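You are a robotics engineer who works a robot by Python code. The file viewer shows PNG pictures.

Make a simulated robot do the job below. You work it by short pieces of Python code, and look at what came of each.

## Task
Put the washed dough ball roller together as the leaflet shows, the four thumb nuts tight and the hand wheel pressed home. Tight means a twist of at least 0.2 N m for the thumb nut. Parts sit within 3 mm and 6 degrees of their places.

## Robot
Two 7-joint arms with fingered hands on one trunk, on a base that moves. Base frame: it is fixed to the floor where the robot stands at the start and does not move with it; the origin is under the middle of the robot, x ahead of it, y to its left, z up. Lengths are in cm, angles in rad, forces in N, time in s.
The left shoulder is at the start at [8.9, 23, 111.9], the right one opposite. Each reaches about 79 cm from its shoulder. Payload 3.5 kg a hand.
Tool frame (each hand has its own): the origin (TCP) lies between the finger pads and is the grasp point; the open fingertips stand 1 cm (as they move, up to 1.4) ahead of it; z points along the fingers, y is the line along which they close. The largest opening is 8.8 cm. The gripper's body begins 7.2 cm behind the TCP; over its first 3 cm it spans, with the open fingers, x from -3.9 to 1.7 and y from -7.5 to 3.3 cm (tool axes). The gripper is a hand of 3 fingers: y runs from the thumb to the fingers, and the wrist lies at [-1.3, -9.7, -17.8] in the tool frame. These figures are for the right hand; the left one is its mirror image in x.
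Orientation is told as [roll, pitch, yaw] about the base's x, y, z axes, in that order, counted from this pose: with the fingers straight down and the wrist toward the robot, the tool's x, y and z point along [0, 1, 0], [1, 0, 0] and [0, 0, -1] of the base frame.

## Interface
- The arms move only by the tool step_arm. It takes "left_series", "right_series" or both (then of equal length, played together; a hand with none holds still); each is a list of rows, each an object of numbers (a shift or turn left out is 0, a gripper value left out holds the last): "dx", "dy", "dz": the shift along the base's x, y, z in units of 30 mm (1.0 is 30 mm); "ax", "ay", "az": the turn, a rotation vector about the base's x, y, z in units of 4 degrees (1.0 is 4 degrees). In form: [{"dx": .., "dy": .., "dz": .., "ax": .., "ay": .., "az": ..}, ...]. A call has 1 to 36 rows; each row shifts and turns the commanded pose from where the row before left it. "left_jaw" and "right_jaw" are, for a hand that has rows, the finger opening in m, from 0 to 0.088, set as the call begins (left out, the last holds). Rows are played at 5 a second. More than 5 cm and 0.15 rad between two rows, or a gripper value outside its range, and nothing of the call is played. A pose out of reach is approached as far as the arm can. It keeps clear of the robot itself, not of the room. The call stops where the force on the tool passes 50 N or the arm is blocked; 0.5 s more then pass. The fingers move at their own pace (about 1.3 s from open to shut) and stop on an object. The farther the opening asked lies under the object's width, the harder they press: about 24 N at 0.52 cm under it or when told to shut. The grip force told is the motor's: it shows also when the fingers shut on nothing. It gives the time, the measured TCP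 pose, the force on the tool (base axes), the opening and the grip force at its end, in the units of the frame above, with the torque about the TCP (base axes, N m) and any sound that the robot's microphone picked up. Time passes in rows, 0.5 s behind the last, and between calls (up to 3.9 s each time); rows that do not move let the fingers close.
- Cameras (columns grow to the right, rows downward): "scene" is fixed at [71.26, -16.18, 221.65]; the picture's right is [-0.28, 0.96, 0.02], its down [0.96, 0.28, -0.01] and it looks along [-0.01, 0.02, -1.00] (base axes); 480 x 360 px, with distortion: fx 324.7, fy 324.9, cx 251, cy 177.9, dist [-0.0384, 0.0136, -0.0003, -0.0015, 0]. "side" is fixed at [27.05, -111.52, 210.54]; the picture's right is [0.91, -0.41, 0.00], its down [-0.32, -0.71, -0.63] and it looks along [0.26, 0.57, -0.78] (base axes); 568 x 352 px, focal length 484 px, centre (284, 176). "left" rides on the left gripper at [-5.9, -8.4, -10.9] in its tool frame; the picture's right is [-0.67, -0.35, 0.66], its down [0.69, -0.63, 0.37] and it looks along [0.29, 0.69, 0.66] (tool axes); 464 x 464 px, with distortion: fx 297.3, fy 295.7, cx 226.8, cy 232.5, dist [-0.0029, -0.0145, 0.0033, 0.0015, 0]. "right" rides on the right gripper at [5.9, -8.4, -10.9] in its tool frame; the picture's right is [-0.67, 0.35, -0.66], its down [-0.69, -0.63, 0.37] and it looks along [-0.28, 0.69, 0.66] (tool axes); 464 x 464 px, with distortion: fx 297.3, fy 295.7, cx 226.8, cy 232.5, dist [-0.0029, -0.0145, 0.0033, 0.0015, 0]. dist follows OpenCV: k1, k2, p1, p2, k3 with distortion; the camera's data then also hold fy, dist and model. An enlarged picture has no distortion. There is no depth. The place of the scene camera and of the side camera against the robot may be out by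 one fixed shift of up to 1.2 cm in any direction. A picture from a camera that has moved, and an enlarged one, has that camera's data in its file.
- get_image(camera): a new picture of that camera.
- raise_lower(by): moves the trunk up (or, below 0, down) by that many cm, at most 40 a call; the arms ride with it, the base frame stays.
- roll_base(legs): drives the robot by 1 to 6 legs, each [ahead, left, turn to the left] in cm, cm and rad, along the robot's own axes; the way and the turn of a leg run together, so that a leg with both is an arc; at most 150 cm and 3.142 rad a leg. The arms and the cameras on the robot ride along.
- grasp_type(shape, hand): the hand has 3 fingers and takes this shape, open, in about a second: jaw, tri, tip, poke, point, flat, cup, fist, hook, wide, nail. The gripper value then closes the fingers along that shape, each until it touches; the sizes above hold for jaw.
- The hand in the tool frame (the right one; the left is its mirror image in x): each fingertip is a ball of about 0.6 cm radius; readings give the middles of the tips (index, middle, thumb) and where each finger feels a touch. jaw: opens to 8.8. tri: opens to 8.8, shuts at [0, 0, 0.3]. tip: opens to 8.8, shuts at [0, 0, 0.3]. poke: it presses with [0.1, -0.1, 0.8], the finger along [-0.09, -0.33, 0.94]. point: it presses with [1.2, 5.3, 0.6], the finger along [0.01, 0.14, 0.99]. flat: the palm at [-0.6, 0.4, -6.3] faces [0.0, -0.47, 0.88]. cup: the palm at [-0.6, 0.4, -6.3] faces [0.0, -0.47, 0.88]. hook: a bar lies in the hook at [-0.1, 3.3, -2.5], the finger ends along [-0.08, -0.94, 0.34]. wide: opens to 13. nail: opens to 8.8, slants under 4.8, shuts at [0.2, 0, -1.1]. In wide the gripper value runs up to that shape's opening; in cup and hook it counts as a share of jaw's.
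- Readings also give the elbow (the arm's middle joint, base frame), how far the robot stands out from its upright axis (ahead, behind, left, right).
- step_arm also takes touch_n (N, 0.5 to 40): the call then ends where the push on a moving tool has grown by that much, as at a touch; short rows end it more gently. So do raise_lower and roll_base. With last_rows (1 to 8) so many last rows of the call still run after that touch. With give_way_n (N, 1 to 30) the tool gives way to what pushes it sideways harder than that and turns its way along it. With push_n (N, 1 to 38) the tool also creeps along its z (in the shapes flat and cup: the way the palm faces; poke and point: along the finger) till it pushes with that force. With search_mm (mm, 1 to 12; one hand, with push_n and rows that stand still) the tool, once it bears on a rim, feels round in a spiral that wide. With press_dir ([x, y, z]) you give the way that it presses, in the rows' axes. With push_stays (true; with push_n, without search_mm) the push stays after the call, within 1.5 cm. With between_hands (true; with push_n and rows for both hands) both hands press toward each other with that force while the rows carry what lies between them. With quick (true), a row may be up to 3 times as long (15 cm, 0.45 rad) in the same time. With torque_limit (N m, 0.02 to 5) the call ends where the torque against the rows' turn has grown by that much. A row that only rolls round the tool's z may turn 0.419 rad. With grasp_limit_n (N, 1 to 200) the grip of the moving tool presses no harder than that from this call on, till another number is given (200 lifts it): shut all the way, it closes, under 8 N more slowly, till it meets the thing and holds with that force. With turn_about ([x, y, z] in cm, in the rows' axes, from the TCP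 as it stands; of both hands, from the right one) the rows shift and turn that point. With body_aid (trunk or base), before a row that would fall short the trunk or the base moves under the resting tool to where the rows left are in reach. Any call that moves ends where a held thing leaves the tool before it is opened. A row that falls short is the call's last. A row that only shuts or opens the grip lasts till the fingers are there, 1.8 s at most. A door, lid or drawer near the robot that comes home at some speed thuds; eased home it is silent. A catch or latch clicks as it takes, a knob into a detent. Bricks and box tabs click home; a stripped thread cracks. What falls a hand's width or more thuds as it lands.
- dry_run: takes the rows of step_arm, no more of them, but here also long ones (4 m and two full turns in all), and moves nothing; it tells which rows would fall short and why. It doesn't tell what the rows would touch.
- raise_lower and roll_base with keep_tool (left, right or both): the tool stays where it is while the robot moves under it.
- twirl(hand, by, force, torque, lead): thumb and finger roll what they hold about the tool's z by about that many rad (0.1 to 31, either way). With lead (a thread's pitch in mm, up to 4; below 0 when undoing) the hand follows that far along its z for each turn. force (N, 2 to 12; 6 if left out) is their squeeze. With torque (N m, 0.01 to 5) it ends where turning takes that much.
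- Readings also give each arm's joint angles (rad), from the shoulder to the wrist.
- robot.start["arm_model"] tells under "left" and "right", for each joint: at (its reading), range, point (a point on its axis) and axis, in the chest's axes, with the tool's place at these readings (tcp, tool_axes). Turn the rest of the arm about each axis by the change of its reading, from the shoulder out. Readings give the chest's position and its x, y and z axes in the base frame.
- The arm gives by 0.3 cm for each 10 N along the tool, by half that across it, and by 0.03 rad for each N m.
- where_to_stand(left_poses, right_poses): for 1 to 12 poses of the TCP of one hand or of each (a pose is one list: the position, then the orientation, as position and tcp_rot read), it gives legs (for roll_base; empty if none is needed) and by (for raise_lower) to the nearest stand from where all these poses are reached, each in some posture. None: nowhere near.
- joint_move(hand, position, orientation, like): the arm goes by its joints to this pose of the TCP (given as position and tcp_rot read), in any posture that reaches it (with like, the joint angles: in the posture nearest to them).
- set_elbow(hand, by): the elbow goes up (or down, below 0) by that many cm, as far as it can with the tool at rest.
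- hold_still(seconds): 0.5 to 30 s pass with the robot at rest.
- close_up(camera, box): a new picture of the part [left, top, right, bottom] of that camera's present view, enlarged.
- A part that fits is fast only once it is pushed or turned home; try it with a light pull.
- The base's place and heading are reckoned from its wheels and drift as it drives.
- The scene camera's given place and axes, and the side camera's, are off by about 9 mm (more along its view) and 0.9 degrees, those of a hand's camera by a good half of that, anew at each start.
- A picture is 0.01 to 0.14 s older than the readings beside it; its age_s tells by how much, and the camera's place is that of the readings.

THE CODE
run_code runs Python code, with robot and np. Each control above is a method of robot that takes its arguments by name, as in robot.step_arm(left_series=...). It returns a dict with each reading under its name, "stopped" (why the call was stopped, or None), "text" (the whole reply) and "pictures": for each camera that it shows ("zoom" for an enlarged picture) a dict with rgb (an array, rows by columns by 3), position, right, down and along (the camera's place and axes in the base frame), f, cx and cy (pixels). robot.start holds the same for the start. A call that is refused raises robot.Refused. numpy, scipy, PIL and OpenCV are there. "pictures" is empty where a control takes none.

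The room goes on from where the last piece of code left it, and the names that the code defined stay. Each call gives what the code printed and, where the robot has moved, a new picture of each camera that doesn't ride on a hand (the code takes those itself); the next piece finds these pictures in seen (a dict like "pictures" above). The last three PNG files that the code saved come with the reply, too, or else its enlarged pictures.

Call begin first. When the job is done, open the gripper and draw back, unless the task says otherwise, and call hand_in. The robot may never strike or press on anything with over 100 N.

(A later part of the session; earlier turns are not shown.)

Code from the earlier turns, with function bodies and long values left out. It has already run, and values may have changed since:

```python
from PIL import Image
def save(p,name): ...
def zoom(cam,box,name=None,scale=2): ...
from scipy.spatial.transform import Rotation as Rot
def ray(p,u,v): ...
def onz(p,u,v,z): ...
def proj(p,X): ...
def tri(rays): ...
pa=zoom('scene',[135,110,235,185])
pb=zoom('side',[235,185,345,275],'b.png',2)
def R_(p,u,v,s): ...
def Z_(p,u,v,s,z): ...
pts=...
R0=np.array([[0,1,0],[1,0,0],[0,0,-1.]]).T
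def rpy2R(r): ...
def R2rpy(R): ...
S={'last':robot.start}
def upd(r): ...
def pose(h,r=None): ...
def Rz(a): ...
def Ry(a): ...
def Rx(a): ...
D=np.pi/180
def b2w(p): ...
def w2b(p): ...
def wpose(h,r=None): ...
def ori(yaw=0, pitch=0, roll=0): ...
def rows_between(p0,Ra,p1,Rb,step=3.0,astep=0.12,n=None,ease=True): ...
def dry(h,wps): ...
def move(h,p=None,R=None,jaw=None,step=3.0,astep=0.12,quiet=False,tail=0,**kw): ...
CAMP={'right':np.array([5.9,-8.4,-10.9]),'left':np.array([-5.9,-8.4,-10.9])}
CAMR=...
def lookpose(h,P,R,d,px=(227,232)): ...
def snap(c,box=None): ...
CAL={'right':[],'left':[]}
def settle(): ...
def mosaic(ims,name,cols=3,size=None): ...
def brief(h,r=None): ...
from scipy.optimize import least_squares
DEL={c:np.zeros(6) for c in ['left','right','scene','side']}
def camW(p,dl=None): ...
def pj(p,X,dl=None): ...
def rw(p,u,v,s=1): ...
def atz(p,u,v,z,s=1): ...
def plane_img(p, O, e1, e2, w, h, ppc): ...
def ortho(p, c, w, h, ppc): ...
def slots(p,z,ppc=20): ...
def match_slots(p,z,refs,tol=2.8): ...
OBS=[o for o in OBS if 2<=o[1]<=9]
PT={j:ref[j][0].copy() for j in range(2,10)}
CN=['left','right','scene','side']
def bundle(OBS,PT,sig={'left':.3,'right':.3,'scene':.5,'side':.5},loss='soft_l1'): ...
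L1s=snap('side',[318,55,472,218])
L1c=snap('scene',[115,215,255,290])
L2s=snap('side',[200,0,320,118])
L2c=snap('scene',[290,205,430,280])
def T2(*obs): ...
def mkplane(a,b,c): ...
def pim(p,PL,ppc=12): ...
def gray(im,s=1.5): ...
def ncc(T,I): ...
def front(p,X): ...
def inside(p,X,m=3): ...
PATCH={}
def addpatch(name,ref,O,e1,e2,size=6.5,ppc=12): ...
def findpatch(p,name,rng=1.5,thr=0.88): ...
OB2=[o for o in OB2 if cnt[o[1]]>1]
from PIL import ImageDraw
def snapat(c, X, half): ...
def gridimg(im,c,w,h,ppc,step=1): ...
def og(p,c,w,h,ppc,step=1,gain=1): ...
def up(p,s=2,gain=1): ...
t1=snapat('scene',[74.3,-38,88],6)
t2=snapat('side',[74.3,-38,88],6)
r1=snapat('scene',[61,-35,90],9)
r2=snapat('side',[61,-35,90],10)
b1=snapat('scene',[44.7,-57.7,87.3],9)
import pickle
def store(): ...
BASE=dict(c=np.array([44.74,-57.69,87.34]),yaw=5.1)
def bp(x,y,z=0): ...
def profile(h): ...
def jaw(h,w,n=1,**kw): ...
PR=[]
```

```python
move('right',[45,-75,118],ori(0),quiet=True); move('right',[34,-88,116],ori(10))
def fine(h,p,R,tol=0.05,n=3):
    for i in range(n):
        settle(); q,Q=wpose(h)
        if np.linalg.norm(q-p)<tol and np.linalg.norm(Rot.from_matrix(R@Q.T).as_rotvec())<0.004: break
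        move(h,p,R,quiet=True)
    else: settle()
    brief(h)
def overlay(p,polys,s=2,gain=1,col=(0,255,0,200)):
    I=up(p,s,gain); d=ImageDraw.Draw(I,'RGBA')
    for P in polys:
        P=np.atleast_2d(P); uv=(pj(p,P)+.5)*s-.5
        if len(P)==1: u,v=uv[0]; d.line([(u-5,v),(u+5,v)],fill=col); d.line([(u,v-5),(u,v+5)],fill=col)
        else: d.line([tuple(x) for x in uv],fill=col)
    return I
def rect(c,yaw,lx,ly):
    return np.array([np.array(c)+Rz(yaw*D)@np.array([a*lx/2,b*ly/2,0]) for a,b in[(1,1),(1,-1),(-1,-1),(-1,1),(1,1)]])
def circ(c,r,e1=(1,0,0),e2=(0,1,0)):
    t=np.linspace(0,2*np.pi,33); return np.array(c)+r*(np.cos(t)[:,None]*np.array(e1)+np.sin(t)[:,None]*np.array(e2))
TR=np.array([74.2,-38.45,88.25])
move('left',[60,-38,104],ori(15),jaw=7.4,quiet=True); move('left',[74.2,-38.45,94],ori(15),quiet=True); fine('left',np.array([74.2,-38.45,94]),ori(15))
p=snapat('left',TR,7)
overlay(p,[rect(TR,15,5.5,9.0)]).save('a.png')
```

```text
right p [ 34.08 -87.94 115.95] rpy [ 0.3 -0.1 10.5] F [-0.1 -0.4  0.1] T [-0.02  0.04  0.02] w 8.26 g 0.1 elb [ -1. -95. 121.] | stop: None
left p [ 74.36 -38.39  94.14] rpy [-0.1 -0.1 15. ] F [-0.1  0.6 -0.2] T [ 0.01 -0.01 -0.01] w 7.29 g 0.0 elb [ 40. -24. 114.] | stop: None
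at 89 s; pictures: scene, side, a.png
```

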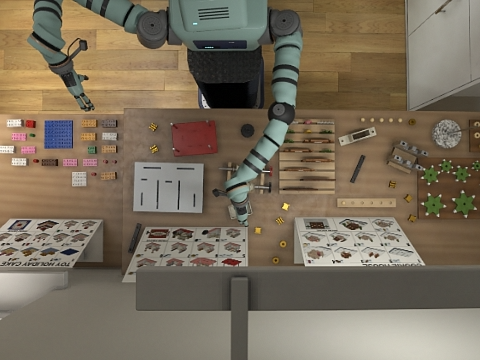

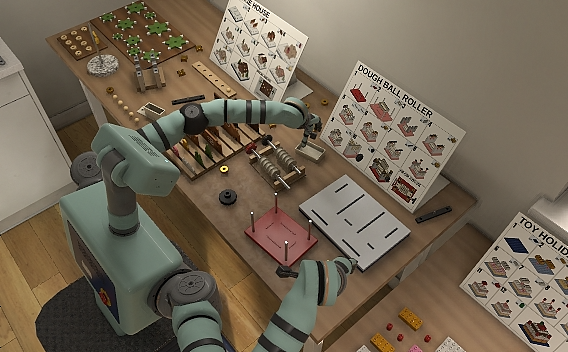

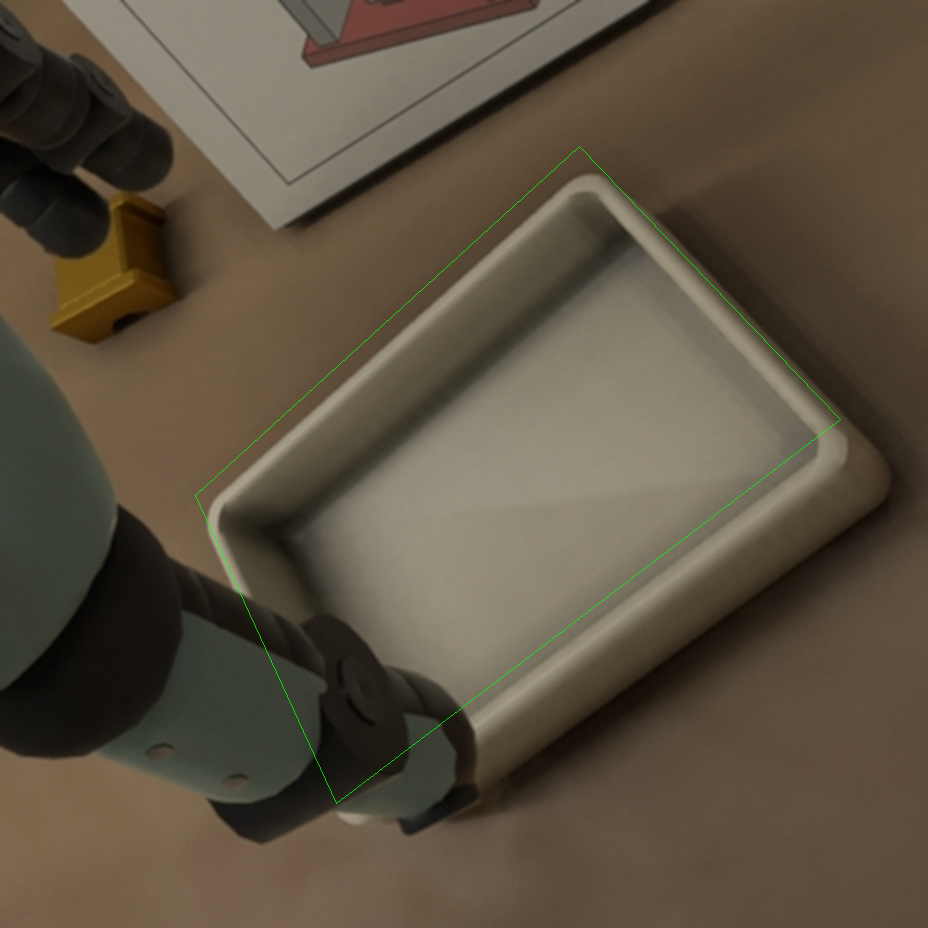

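```python
print(S['last']['text'])
full=snap('left')
P,R=pose('left'); print(R.T@(full['position']-P))
for n in PATCH:
    uv=findpatch(full,n)
    if uv is not None: print(n,uv-pj(full,PT[n]))
mosaic([og(p,[74.3,-38.3,88.25],12,9,50),og(t1,[74.3,-38.3,88.25],12,9,50),og(t2,[74.3,-38.3,88.25],12,9,50)],'a.png',cols=2)
s=snapat('side',[74,-38,94],7); P,R=wpose('left')
overlay(s,[P+R@np.array(t) for t in S['last']['left_fingertips']],gain=1.5).save('b.png')
s=snapat('scene',[74,-38,94],7)
overlay(s,[P+R@np.array(t) for t in S['last']['left_fingertips']],gain=1.5).save('c.png')
```

```text
time_s: 89.0
left_position: [82.14, -16.02, 94.14]
left_tcp_rot: [-0.001, -0.002, 0.545]
left_ft_force: [-0.1, -0.3, -0.3]
left_mean force: [-0.24, 0.58, -0.23]
left_ft_torque: [0.01, -0.01, -0.01]
left_gripper_width: 7.29
left_gripper_force: 0.0
left_shape: jaw
left_fingertips: [[-0.5, 4.3, 0.32], [0.92, 4.31, 0.28], [0.03, -4.33, 0.18]]
left_joint angles: [1.887, 0.401, -1.587, 0.696, 1.688, -1.306, 1.431]
left_elbow: [45.1, -12.32, 113.95]
right_position: [57.43, -74.8, 115.93]
right_tcp_rot: [0.006, 0.003, 0.465]
right_ft_force: [-0.1, -0.3, -0.1]
right_mean force: [0.14, 0.17, 0.12]
right_ft_torque: [-0.02, -0.02, 0.0]
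right_gripper_width: 8.26
right_gripper_force: 0.1
right_shape: jaw
right_fingertips: [[0.51, 4.93, 0.22], [-0.94, 4.97, 0.39], [-0.02, -4.99, 0.13]]
right_joint angles: [1.669, 2.416, -0.944, 2.068, 2.641, -1.573, 0.529]
right_elbow: [25.69, -91.38, 121.49]
trunk travel left (down, up): [-17.5, 28.0]
robot x, y, heading: [13.24, -44.03, 0.306]
stands out: [79.8, 26.4, 29.7, 56.3]
chest position: [16.81, -42.89, 109.42]
chest axes: [[0.9352, 0.2874, -0.2069], [-0.2935, 0.956, 0.0015], [0.1982, 0.0593, 0.9784]]
[ -5.781  -8.458 -10.761]
A02 [1.623 3.148]
at 89 s; pictures: a.png, b.png, c.png
```

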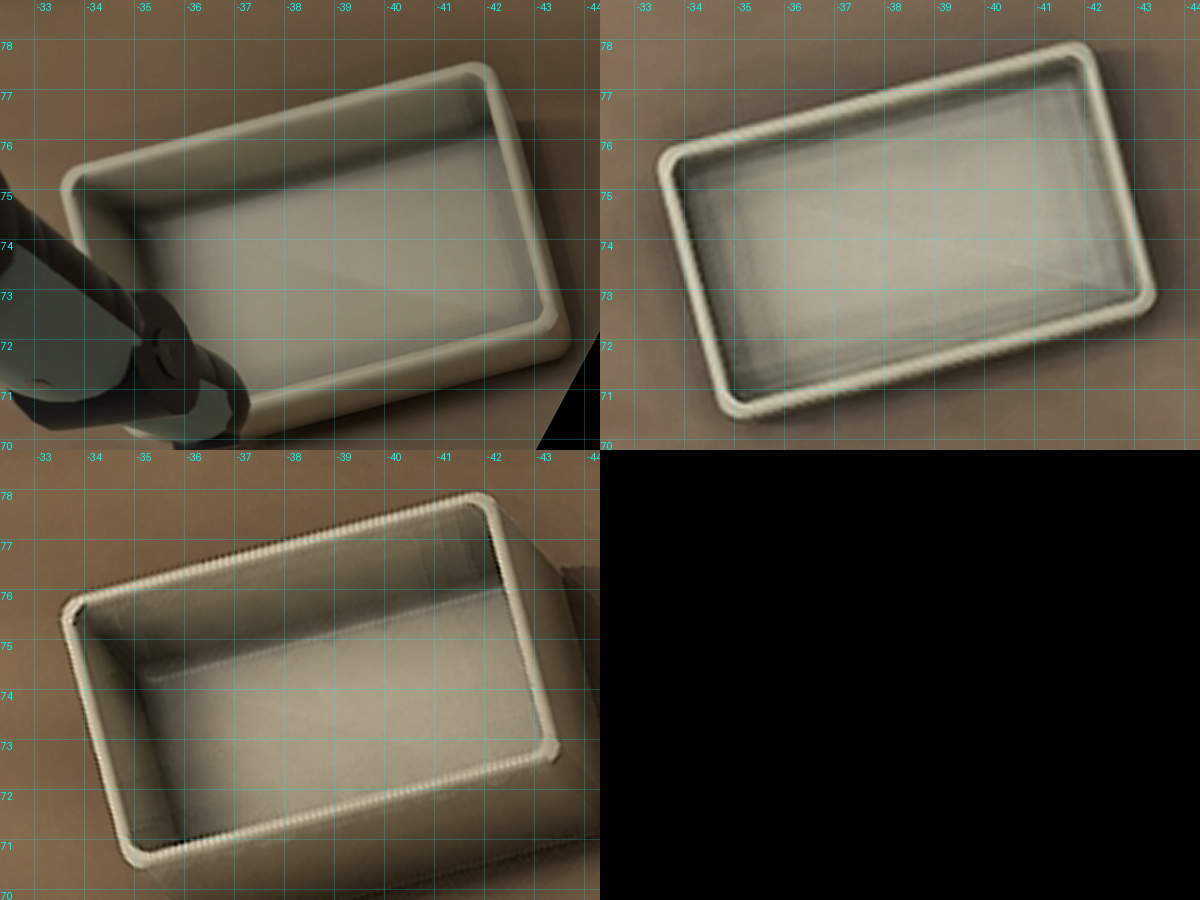

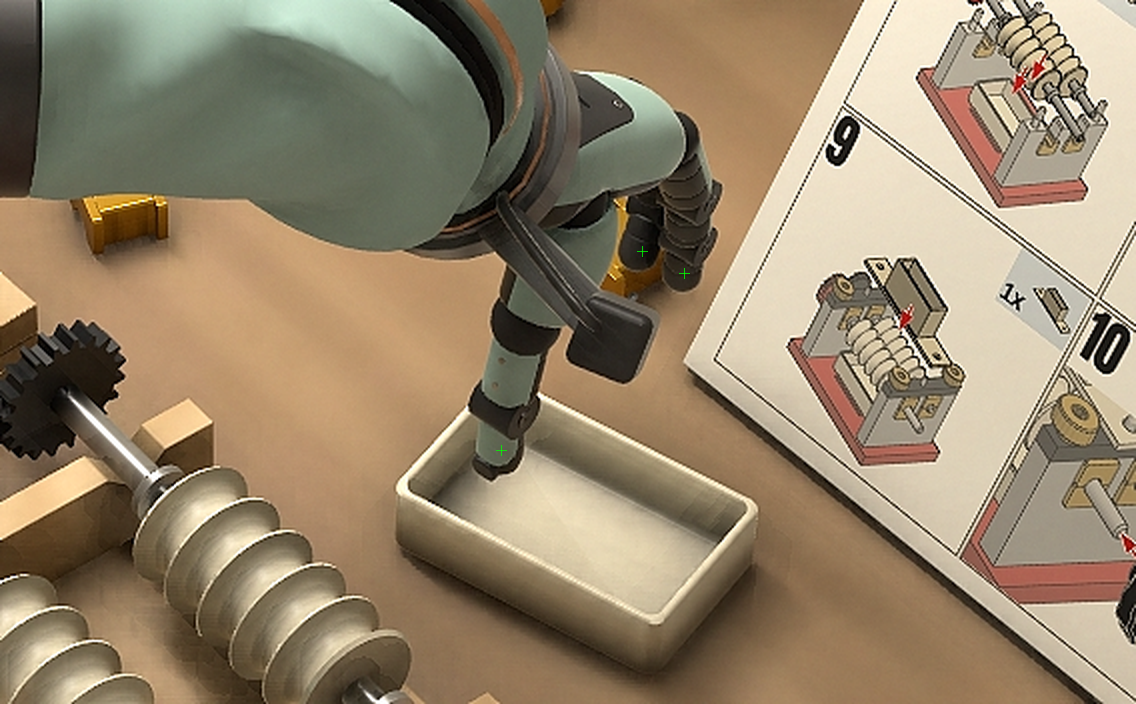

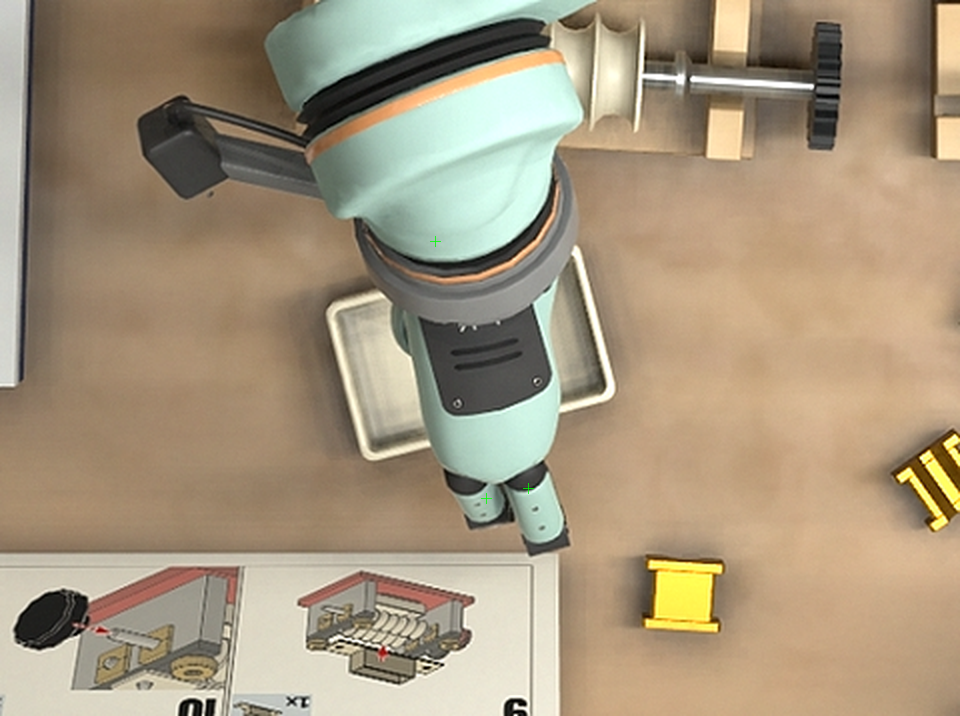

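```python
for h in ['left','right']:
    L=[];Q=[]
    for q in CAL[h]:
        P,R=q['toolb']; Rm=np.array([q['right'],q['down'],q['along']]).T
        L.append(R.T@(q['position']-P)); Q.append(Rot.from_matrix(CAMR[h].T@R.T@Rm).as_rotvec())
    print(h,np.array(L),np.mean(L,0),np.std(L,0),np.std(Q,0))
print(repr(full['position']),full['right'].tolist(),p['position'])
for i in range(3):
    settle(); q=snap('left'); print(S['last']['left_position'],S['last']['left_tcp_rot'],q['position'])
```

```text
left [[ -5.782  -8.414 -11.03 ]
 [ -5.877  -8.558 -10.913]
 [ -5.961  -8.417 -10.888]
 [ -6.009  -8.279 -10.771]
 [ -5.976  -8.342 -10.96 ]
 [ -6.101  -8.148 -10.886]
 [ -5.932  -8.395 -10.816]
 [ -5.926  -8.339 -10.986]] [ -5.946  -8.361 -10.906] [0.088 0.111 0.08 ] [0.001 0.001 0.001]
right [[  6.069  -8.343 -10.952]
 [  6.109  -8.183 -10.951]
 [  5.835  -8.341 -10.912]
 [  5.875  -8.135 -10.989]
 [  5.856  -8.209 -10.841]
 [  5.822  -8.253 -10.985]
 [  5.676  -8.286 -10.93 ]
 [  5.85   -8.154 -11.011]] [  5.887  -8.238 -10.946] [0.131 0.076 0.05 ] [0.001 0.001 0.002]
array([ 77.88, -25.35, 104.89]) [0.0506, -0.7524, -0.6567] [ 77.88 -25.35 104.89]
[82.14, -16.02, 94.14] [-0.001, -0.002, 0.545] [ 77.88 -25.35 104.89]
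[82.14, -16.02, 94.14] [-0.001, -0.003, 0.545] [ 77.88 -25.35 104.89]
[82.14, -16.02, 94.14] [-0.001, -0.003, 0.545] [ 77.88 -25.35 104.89]
at 91 s; pictures: scene, side
```

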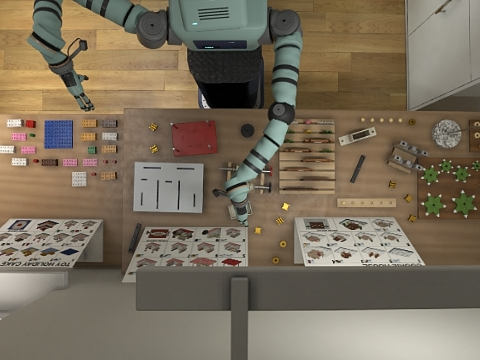

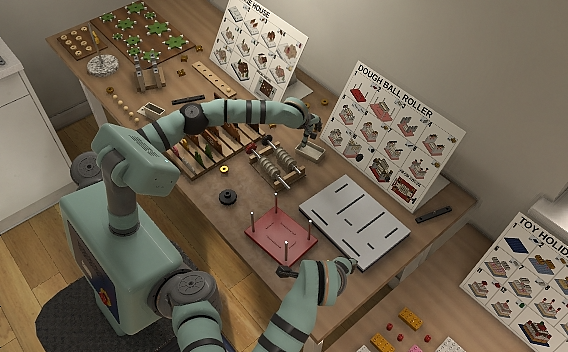

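```python
def camtool(p):
    # tool pose in W as the picture's own camera data imply it
    h=p['cam']; Rm=np.array([p['right'],p['down'],p['along']],float).T; U,_,Vt=np.linalg.svd(Rm); Rm=U@Vt
    R=Rm@CAMR[h].T; P=np.array(p['position'])-R@CAMP[h]
    return Rz(p['a'])@P+p['t'],Rz(p['a'])@R
for h in ['left','right']:
    Ms=[q['toolb'][1].T@np.array([q['right'],q['down'],q['along']]).T for q in CAL[h]]
    CAMR[h]=Rot.from_matrix(np.array(Ms)).mean().as_matrix(); print(CAMR[h])
Mavg=Rot.from_matrix(np.array([CAMR['right'],np.diag([-1,1,1])@CAMR['left']@np.diag([-1,1,1])])).mean().as_matrix()
CAMR['right']=Mavg; CAMR['left']=np.diag([-1,1,1])@Mavg@np.diag([-1,1,1])
CAMP['right']=np.array([5.91,-8.35,-10.92]);CAMP['left']=np.array([-5.91,-8.35,-10.92])
def balls(p,h):
    P,R=camtool(p); o,_=camW(p); out=[]
    for t in S['last'][h+'_fingertips']:
        c=P+R@np.array(t); v=c-o; v/=np.linalg.norm(v); e1=np.cross(v,[0,0,1]); e1/=np.linalg.norm(e1); out.append(circ(c,0.6,e1,np.cross(v,e1)))
    return out
ims=[]
for h in ['left','right']:
    for w in [8.4,3.0]:
        jaw(h,w); settle(); q=snap(h,[130,180,350,420] if h=='left' else [110,180,330,420]); ims.append(overlay(q,balls(q,h),1.5,2.0))
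mosaic(ims,'a.png',cols=2); jaw('left',7.4);
```

```text
[[-0.67   0.686  0.285]
 [-0.349 -0.629  0.694]
 [ 0.655  0.366  0.661]]
[[-0.67  -0.685 -0.285]
 [ 0.348 -0.629  0.695]
 [-0.655  0.367  0.66 ]]
at 98 s; pictures: scene, side, a.png
```

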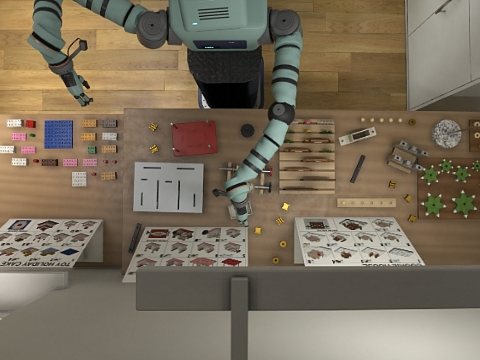

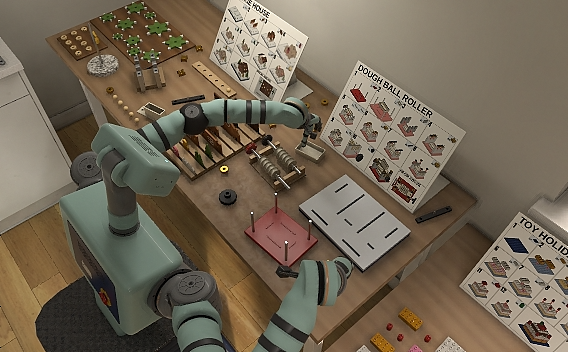

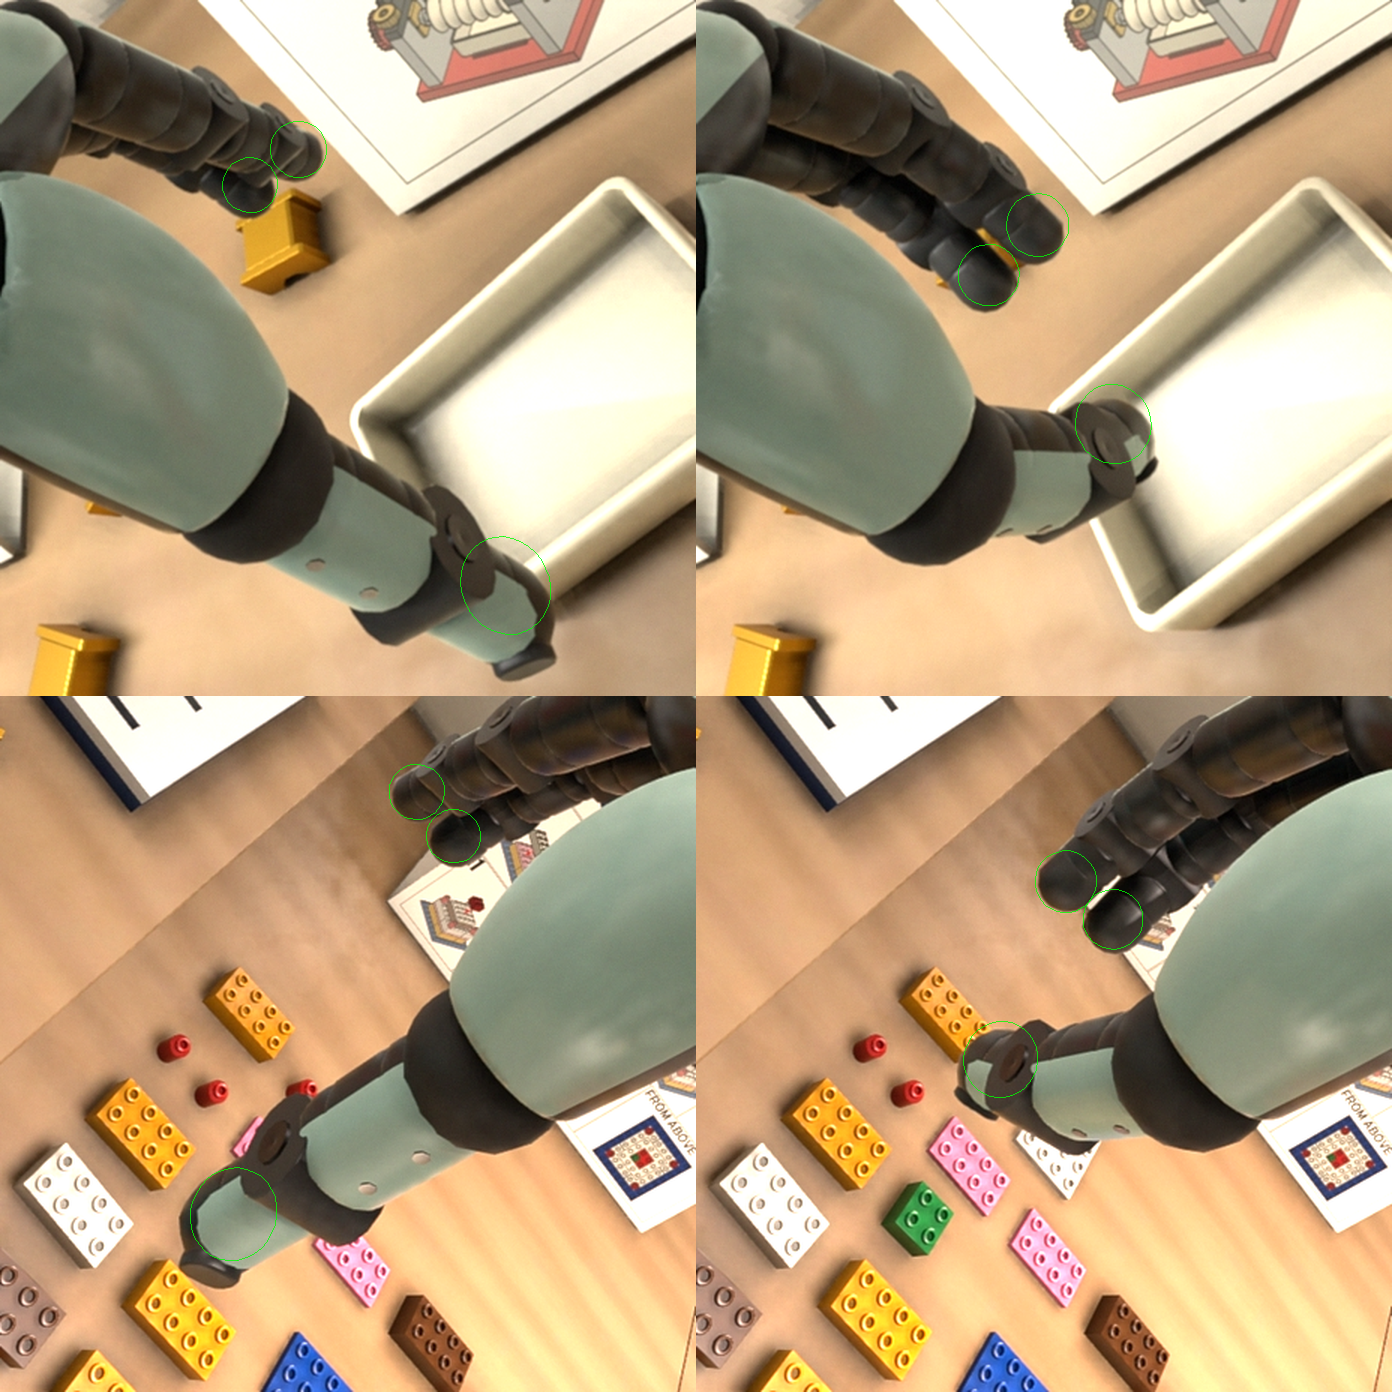

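```python
_snap0=snap
def snap(c,box=None):
    p=_snap0(c,box)
    if c in('left','right'): fuse(p)
    return p
def fuse(p):
    if p.get('fused'): return
    h=p['cam']; P,R=p['toolb']; Rm=np.array([p['right'],p['down'],p['along']],float).T
    o2=P+R@CAMP[h]
    if np.linalg.norm(o2-p['position'])<0.6:
        p['position']=(np.array(p['position'])+o2)/2; Rm=Rot.from_matrix(np.array([Rm,R@CAMR[h]])).mean().as_matrix()
        p['right'],p['down'],p['along']=Rm.T.copy()
    p['fused']=True
for q in CAL['left']+CAL['right']+[full,p]: fuse(q)
TIPOBS=[]
for h in ['left','right']:
    for w,meas in zip([8.4,3.0],{'left':[[(247,190),(294,153)],[(290,279),(337,232)]],'right':[[(415,98),(455,143)],[(370,186),(417,226)]]}[h]):
        jaw(h,w); settle(); q=snap(h,[130,180,350,420] if h=='left' else [110,180,330,420]); P,R=camtool(q)
        for t,m in zip(S['last'][h+'_fingertips'][:2],meas): TIPOBS.append((q,P+R@np.array(t),(np.array(m)+.5)/1.5-.5))
jaw('left',7.4); settle()
OB3=[]
q=snap('left'); 
for n in PATCH:
    uv=findpatch(q,n)
    if uv is not None: OB3.append((q,n,uv))
# tray centre from the close view
OB3+=[(q,'tray',pj(q,[73.86,-38.5,88.25])*0+pj(q,atz(p,*pj(p,[73.86,-38.5,88.25]),88.25))),(t1,'tray',pj(t1,[74.2,-38.45,88.25])),(t2,'tray',pj(t2,[74.2,-38.45,88.25]))]
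PT['tray']=TR.copy()
def bundle2(OBS,TIPOBS,sig={'left':.25,'right':.25,'scene':.2,'side':.2}):
    ids=sorted({o[1] for o in OBS},key=str); ix={j:k for k,j in enumerate(ids)}
    groups={}
    for p,j,uv in OBS: groups.setdefault(id(p),[p,[],[]]); groups[id(p)][1].append(ix[j]); groups[id(p)][2].append(uv)
    G=[(p,np.array(a),np.array(b)) for p,a,b in groups.values()]
    hv={id(g[0]):k for k,g in enumerate([g for g in G if g[0]['cam'] in('left','right')])}; n0=24+6*len(hv)
    pri=np.concatenate([[.006]*3+[.4]*3]*2+[[.012]*3+[1.]*3]*2+[[.001]*3+[.06]*3]*len(hv))
    def res(x):
        P=x[n0:].reshape(-1,3); out=[x[:n0]/pri]
        for p,a,b in G:
            k=CN.index(p['cam']); dl=x[6*k:6*k+6]
            if id(p) in hv: dl=dl+x[24+6*hv[id(p)]:30+6*hv[id(p)]]
            out.append(((pj(p,P[a],dl)-b)/sig[p['cam']]).ravel())
        for p,X,uv in TIPOBS:
            k=CN.index(p['cam']); out.append((pj(p,X,x[6*k:6*k+6])-uv)/2.0)
        return np.concatenate(out)
    x0=np.concatenate([DEL[c] for c in CN]+[np.zeros(n0-24)]+[PT[j] for j in ids])
    s=least_squares(res,x0,loss='soft_l1',x_scale='jac',max_nfev=25)
    for k,c in enumerate(CN): DEL[c]=s.x[6*k:6*k+6].copy(); print(c,np.round(DEL[c][:3]/D,2),np.round(DEL[c][3:],2))
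    for j in ids: PT[j]=s.x[n0:].reshape(-1,3)[ix[j]].copy()
    print(np.round(s.x[24:n0].reshape(-1,6)*[1000,1000,1000,10,10,10],1))
    print([np.round(pj(p,X)-uv,1) for p,X,uv in TIPOBS])
bundle2(OBS+OB2+OB3,TIPOBS); print(PT['tray'],PT[6],PT['B02'])
for k,(a,b) in list(pts.items())[:4]+list(pts.items())[7:]:
    X,e=T2((pa,*a,2.4),(pb,*b,2)); print(k,X,round(e[0],2))
```

```text
left [ 0.06 -0.03  0.62] [-0.38 -0.26 -0.06]
right [-0.08  0.08 -0.17] [-0.23  0.72 -0.31]
scene [ 0.85 -0.23 -0.36] [-0.8   0.1   0.61]
side [-0.28  0.11 -0.23] [ 1.74 -0.01 -0.15]
[[ 0.3  0.7  0.3  0.6 -0.1 -0.1]
 [ 0.2 -0.2  0.2  0.  -0.2 -0.3]
 [-0.3 -0.6 -0.8 -0.2  0.4  0.4]
 [ 0.4  0.   0.3 -0.5 -0.2 -0.9]
 [-0.2 -0.8 -0.2 -0.4 -0.5  0.6]
 [-0.1 -0.1 -0.3 -0.2  0.3  0.1]
 [-0.2  0.5  0.5  0.2  0.1 -0.1]
 [ 0.   0.4 -0.2  0.5  0.   0.1]
 [-0.   0.1  0.9 -0.1 -0.1  0.5]
 [-0.  -0.2 -0.1  0.1  0.2 -0.5]
 [-0.3 -0.4 -0.5 -0.5  0.1  0.3]
 [-0.1 -0.5 -0.4 -0.1 -0.  -0.3]
 [ 0.3  0.4  1.4 -0.1 -0.2  0.8]
 [ 0.   0.  -0.2 -0.1 -0.1  0. ]
 [ 0.  -0.3  0.1 -0.2  0.4 -0.3]
 [ 0.1  0.8 -0.2  0.6 -0.  -0.9]
 [ 0.   0.1 -0.1  0.5 -0.2  0.7]]
[array([ 28.9, -25.2]), array([-30.2,  23.7]), array([ 30.4, -29.9]), array([-31.1,  35.9]), array([-0. ,  0.2]), array([-1.6,  3. ]), array([-0.8, -1. ]), array([4. , 0.1])]
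[ 74.055 -38.66   88.229] [ 62.735 -67.933  88.501] [79.21  19.768 90.146]
s_nearR [ 40.652 -65.005  97.119] 0.0
s_farR [ 50.172 -64.146  97.105] 0.02
s_nearL [ 39.42  -51.432  97.118] 0.0
s_farL [ 48.978 -50.579  97.072] 0.04
f_nearR [ 40.645 -64.996  87.327] 0.02
f_farR [ 50.192 -64.159  87.289] 0.03
f_nearL [ 39.429 -51.459  87.316] 0.0
f_farL [ 48.968 -50.6    87.319] 0.03
at 106 s; pictures: scene, side, 205_zoom.png, 208_zoom.png, 211_zoom.png
```

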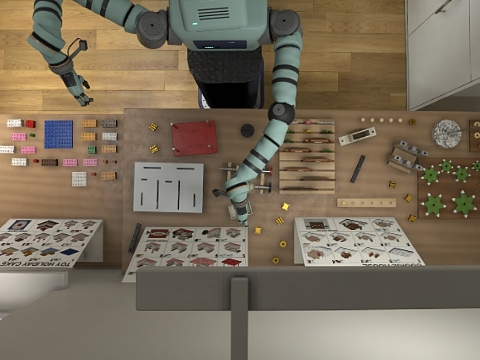

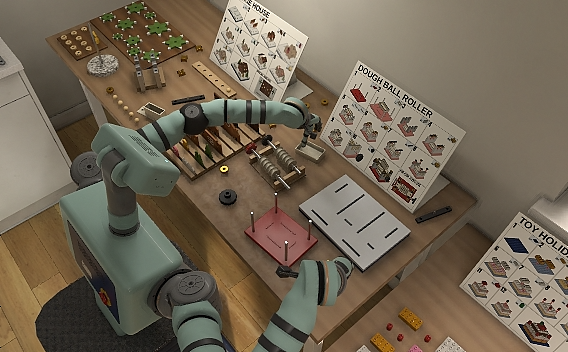

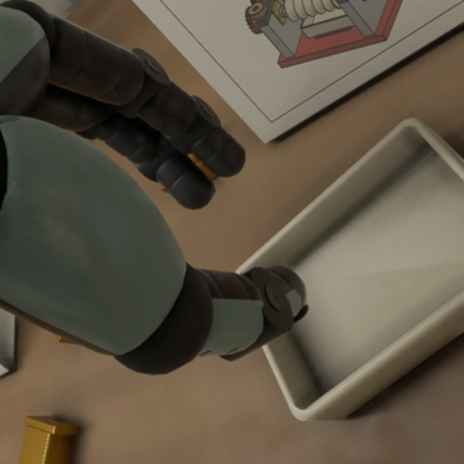

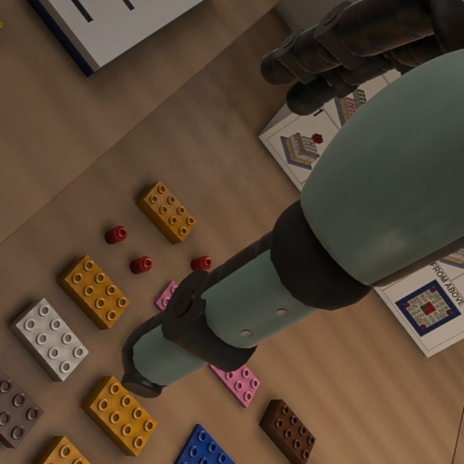

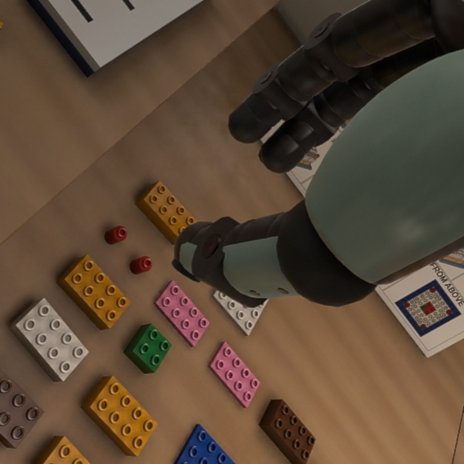

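```python
for i in (0,2):
    a,b=TIPOBS[i],TIPOBS[i+1]; TIPOBS[i]=(a[0],a[1],b[2]); TIPOBS[i+1]=(b[0],b[1],a[2])
bundle2(OBS+OB2+OB3,TIPOBS); print(PT['tray'],PT[6],PT['B02'])
ST={}
for k,(a,b) in list(pts.items())[:4]+list(pts.items())[7:]:
    X,e=T2((pa,*a,2.4),(pb,*b,2)); print(k,X,round(e[0],2)); ST[k]=X
a=T2((L1s,121,177),(L1c,1022-568,90))[0]; b=T2((L1s,321,340),(L1c,675-568,90))[0]; c=T2((L1s,438,166),(L1c,592-568,281))[0]; print(a,b,np.linalg.norm(a-b),np.linalg.norm(c-b))
a=T2((L2s,133,534-358),(L2c,921-568,451-358))[0]; b=T2((L2s,330,696-358),(L2c,583-568,450-358))[0]; print(a,b,np.linalg.norm(a-b))
print(np.linalg.norm(ST['s_nearR']-ST['s_farR']),np.linalg.norm(ST['s_nearR']-ST['s_nearL']))
store()
```

```text
left [ 0.07 -0.02  0.62] [-0.39 -0.24 -0.06]
right [-0.08  0.08 -0.17] [-0.22  0.72 -0.31]
scene [ 0.85 -0.23 -0.36] [-0.78  0.11  0.58]
side [-0.29  0.11 -0.22] [ 1.73 -0.03 -0.17]
[[ 0.3  0.7  0.3  0.5 -0.1 -0.2]
 [ 0.2 -0.2  0.2  0.  -0.2 -0.3]
 [-0.3 -0.6 -0.8 -0.2  0.4  0.4]
 [ 0.4  0.   0.3 -0.5 -0.2 -0.9]
 [-0.2 -0.8 -0.2 -0.4 -0.5  0.6]
 [-0.1 -0.  -0.3 -0.2  0.3  0.2]
 [-0.2  0.5  0.5  0.2  0.1 -0.1]
 [ 0.   0.4 -0.2  0.5 -0.   0.1]
 [-0.   0.1  0.8 -0.1 -0.1  0.5]
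 [-0.  -0.2 -0.1  0.1  0.1 -0.5]
 [-0.3 -0.4 -0.4 -0.5  0.1  0.3]
 [-0.1 -0.4 -0.4 -0.1 -0.  -0.4]
 [ 0.4  0.4  1.4 -0.1 -0.3  0.7]
 [ 0.   0.  -0.2 -0.  -0.1  0. ]
 [ 0.  -0.3  0.1 -0.2  0.4 -0.3]
 [ 0.1  0.8 -0.1  0.6 -0.1 -0.9]
 [ 0.1  0.1 -0.1  0.5 -0.3  0.8]]
[array([-2.2, -1. ]), array([ 1.4, -1.4]), array([-0.6,  1. ]), array([0.5, 4. ]), array([-0. ,  0.3]), array([-1.6,  3.1]), array([-0.8, -0.9]), array([4. , 0.1])]
[ 74.06  -38.65   88.222] [ 62.737 -67.928  88.497] [79.22  19.791 90.135]
s_nearR [ 40.65  -64.998  97.118] 0.0
s_farR [ 50.172 -64.139  97.103] 0.02
s_nearL [ 39.419 -51.422  97.116] 0.0
s_farL [ 48.978 -50.57   97.07 ] 0.04
f_nearR [ 40.642 -64.99   87.324] 0.02
f_farR [ 50.192 -64.153  87.285] 0.03
f_nearL [ 39.426 -51.45   87.313] 0.0
f_farL [ 48.968 -50.591  87.314] 0.03
[ 81.183 -35.648  86.882] [ 81.342 -77.492  86.773] 41.84437517228453 29.76867028377929
[77.308 26.137 85.766] [ 77.298 -16.13   86.32 ] 42.27106068642895
9.561078084040817 13.631698002712234
at 106 s; pictures: none, as the robot has not moved
```

```python
BASE['c']=np.array([44.80,-57.79,87.31]); BASE['yaw']=5.1
EST={}
def est(h):
    p,R=pose(h)
    if h in EST and np.linalg.norm(EST[h][0]-p)<0.4 and np.linalg.norm(Rot.from_matrix(EST[h][1]@R.T).as_rotvec())<0.015: p,R=EST[h]
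    return b2w(p),Rz(S['a'])@R
def setest(h,p,R,k=0.3):
    q,Q=pose(h); p=w2b(p); R=Rz(-S['a'])@R
    rv=Rot.from_matrix(Q@R.T).as_rotvec()
    if np.linalg.norm(q-p)<0.4 and np.linalg.norm(rv)<0.015: EST[h]=(p+k*(q-p),Rot.from_rotvec(k*rv).as_matrix()@R)
    else: EST[h]=(q,Q)
def move(h,p=None,R=None,jaw=None,step=3.0,astep=0.12,quiet=False,tail=1,k=0.3,**kw):
    p0,Ra=est(h); p=p0 if p is None else np.array(p,float); R=Ra if R is None else R
    rows=rows_between(p0,Ra,p,R,step,astep)+[{'dx':0}]*tail
    while rows:
        a={h+'_series':rows[:36]}; rows=rows[36:]
        if jaw is not None: a[h+'_jaw']=jaw/100
        r=upd(robot.step_arm(**a,**kw))
        if r['stopped']: break
    if r['stopped'] or 'push_n' in kw: EST.pop(h,None)
    else: setest(h,p,R,k)
    if not quiet or r['stopped']: brief(h)
    return r
def shift(h,d,yaw=0,k=0,**kw):
    p,R=est(h); return move(h,p+np.array(d,float),Rz(yaw*D)@R,k=k,**kw)
def touches(h):
    r=S['last']; print({k:v for k,v in r.items() if k.startswith(h) and ('touch' in k or 'finger' in k)})
move('left',[74.05,-38.62,91],ori(14.8),quiet=True)
move('left',[74.05,-38.62,87.85],ori(14.8),step=1,touch_n=4)
jaw('left',0,grasp_limit_n=10); brief('left'); touches('left')
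shift('left',[0,0,3],step=0.8); touches('left')
p=snapat('left',est('left')[0],7); P,R=camtool(p)
overlay(p,[rect(P+[0,0,0.38],14.8,5.5,8.95)],gain=1.3).save('a.png')
```

```text
left p [ 73.87 -38.57  87.74] rpy [ 0.2  0.4 15. ] F [ 0.4  0.6 -0.3] T [-0.05 -0.01 -0.01] w 7.33 g 0.1 elb [ 40. -25. 111.] | stop: None
left p [ 73.87 -38.59  87.75] rpy [ 0.2  0.4 15. ] F [ 0.2 -0.  -0.1] T [ 0.03 -0.04  0.  ] w 5.22 g 10.2 elb [ 40. -25. 111.] | stop: None
{'left_fingertips': [[-0.47, 3.14, 0.42], [0.93, 3.12, 0.41], [-0.01, -3.29, 0.31]], 'left_touch': [[-0.51, 2.8, 0.31], [0.86, 2.72, 0.39], [-0.04, -2.86, 0.31]]}
left p [ 73.78 -38.67  90.82] rpy [ 0.2  0.4 15. ] F [-0.4  0.2 -0.5] T [-0.03  0.01  0.  ] w 5.07 g 9.6 elb [ 40. -25. 113.] | stop: None
{'left_fingertips': [[-0.56, 3.11, 0.29], [0.9, 3.18, 0.27], [0.06, -3.25, 0.36]], 'left_touch': [[-0.52, 2.87, 0.23], [0.86, 2.79, 0.25], [-0.03, -2.8, 0.26]]}
at 112 s; pictures: scene, side, a.png
```

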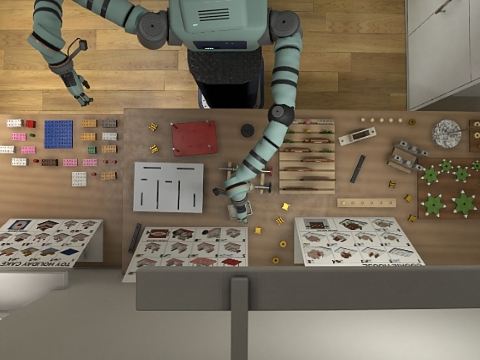

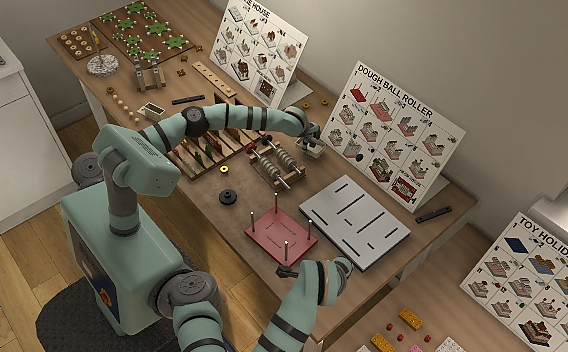

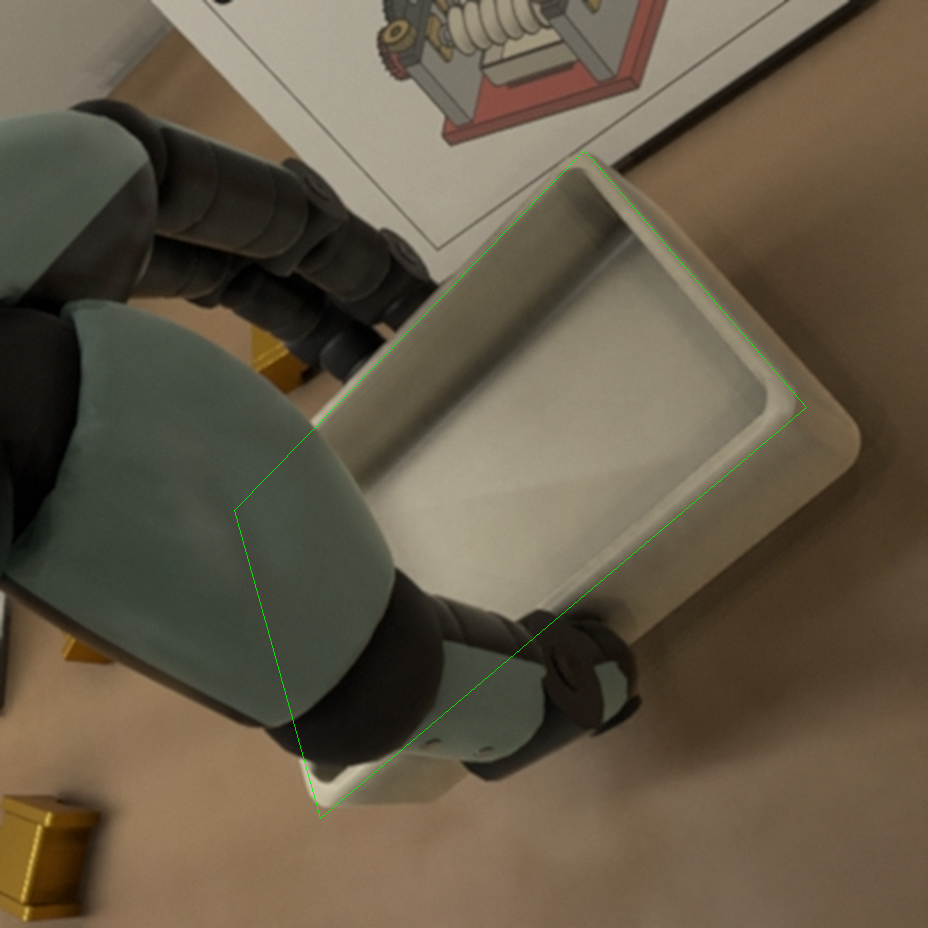

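```python
move('left',[70,-40,103],None,quiet=True)
move('left',bp(0,0,103-87.31),ori(5.1),quiet=True)
move('left',bp(0,0,3.7),ori(5.1),step=2,touch_n=4); settle()
p=snapat('left',bp(0,0,1.5),8); P,R=camtool(p); print(P)
def ridges(z=0.3): return [rect(bp(x,y,z),BASE['yaw'],lx,ly) for x,y,lx,ly in[(3.1,0,.4,5.95),(-3.1,0,.4,5.95),(0,4.82,3.05,.4),(0,-4.82,3.05,.4)]]
overlay(p,ridges()+[rect(P+[0,0,0.38],5.1,5.5,8.95)],gain=1.3).save('a.png')
s=snapat('scene',bp(0,0,3),8); og(s,bp(0,0,P[2]+.38-87.31),16,12,50).save('b.png')
```

```text
left p [ 44.8  -57.89  91.06] rpy [ 0.1 -0.2  5.3] F [ 0.5  0.8 -1. ] T [ 0.02 -0.04 -0.01] w 5.07 g 9.7 elb [ 36. -32. 123.] | stop: None
[ 44.818 -57.918  90.979]
at 122 s; pictures: scene, side, a.png, b.png
```

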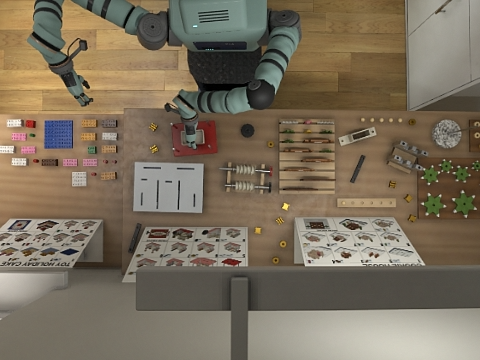

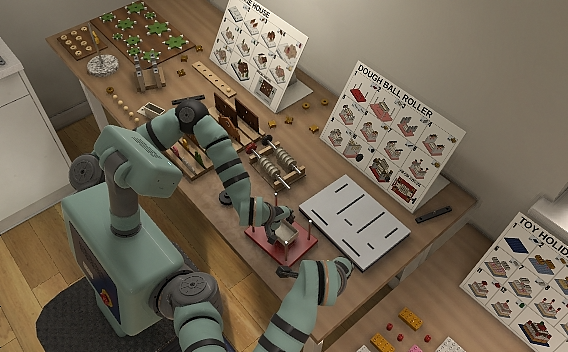

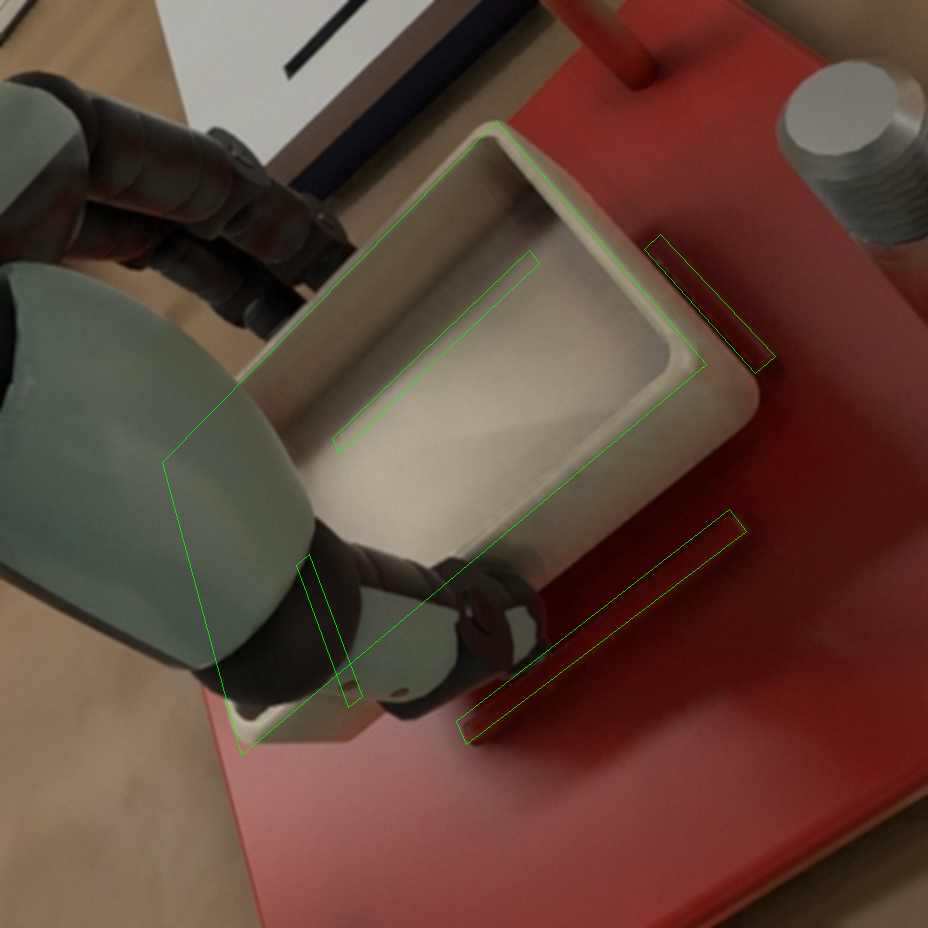

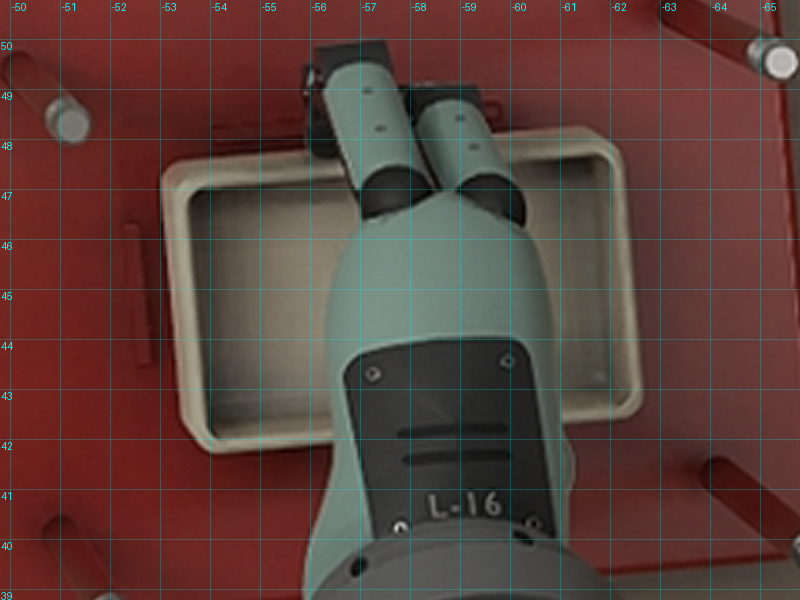

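```python
shift('left',[-0.03,0.18,-1.0],step=1,quiet=True)
shift('left',[0,0,-1.3],step=0.15,touch_n=2.5); settle(); brief('left')
p=snapat('left',bp(0,0,1.5),8)
overlay(p,ridges()+[rect(bp(0,0,2.3),5.1,5.5,8.95)],gain=1.8).save('a.png')
```

```text
left p [ 44.85 -57.75  89.22] rpy [ 0.1 -0.2  5.3] F [-0.6 -0.3 -0.8] T [ 0.01 -0.01 -0.04] w 5.01 g 10.0 elb [ 36. -32. 122.] | stop: stopped in row 9 (left hand): the force on the tool changed by as much as was asked; the commanded pose now lies on the row's line, as far along as the tool got stopped in row 9 (left hand): the force on the tool changed by as much as was asked; the commanded pose now lies on the row's line, as far along as the tool got
left p [ 44.85 -57.75  89.23] rpy [ 0.1 -0.2  5.3] F [-0.  -0.3 -0.4] T [ 0.02  0.06 -0.01] w 5.01 g 10.1 elb [ 36. -32. 122.] | stop: None
at 126 s; pictures: scene, side, a.png
```

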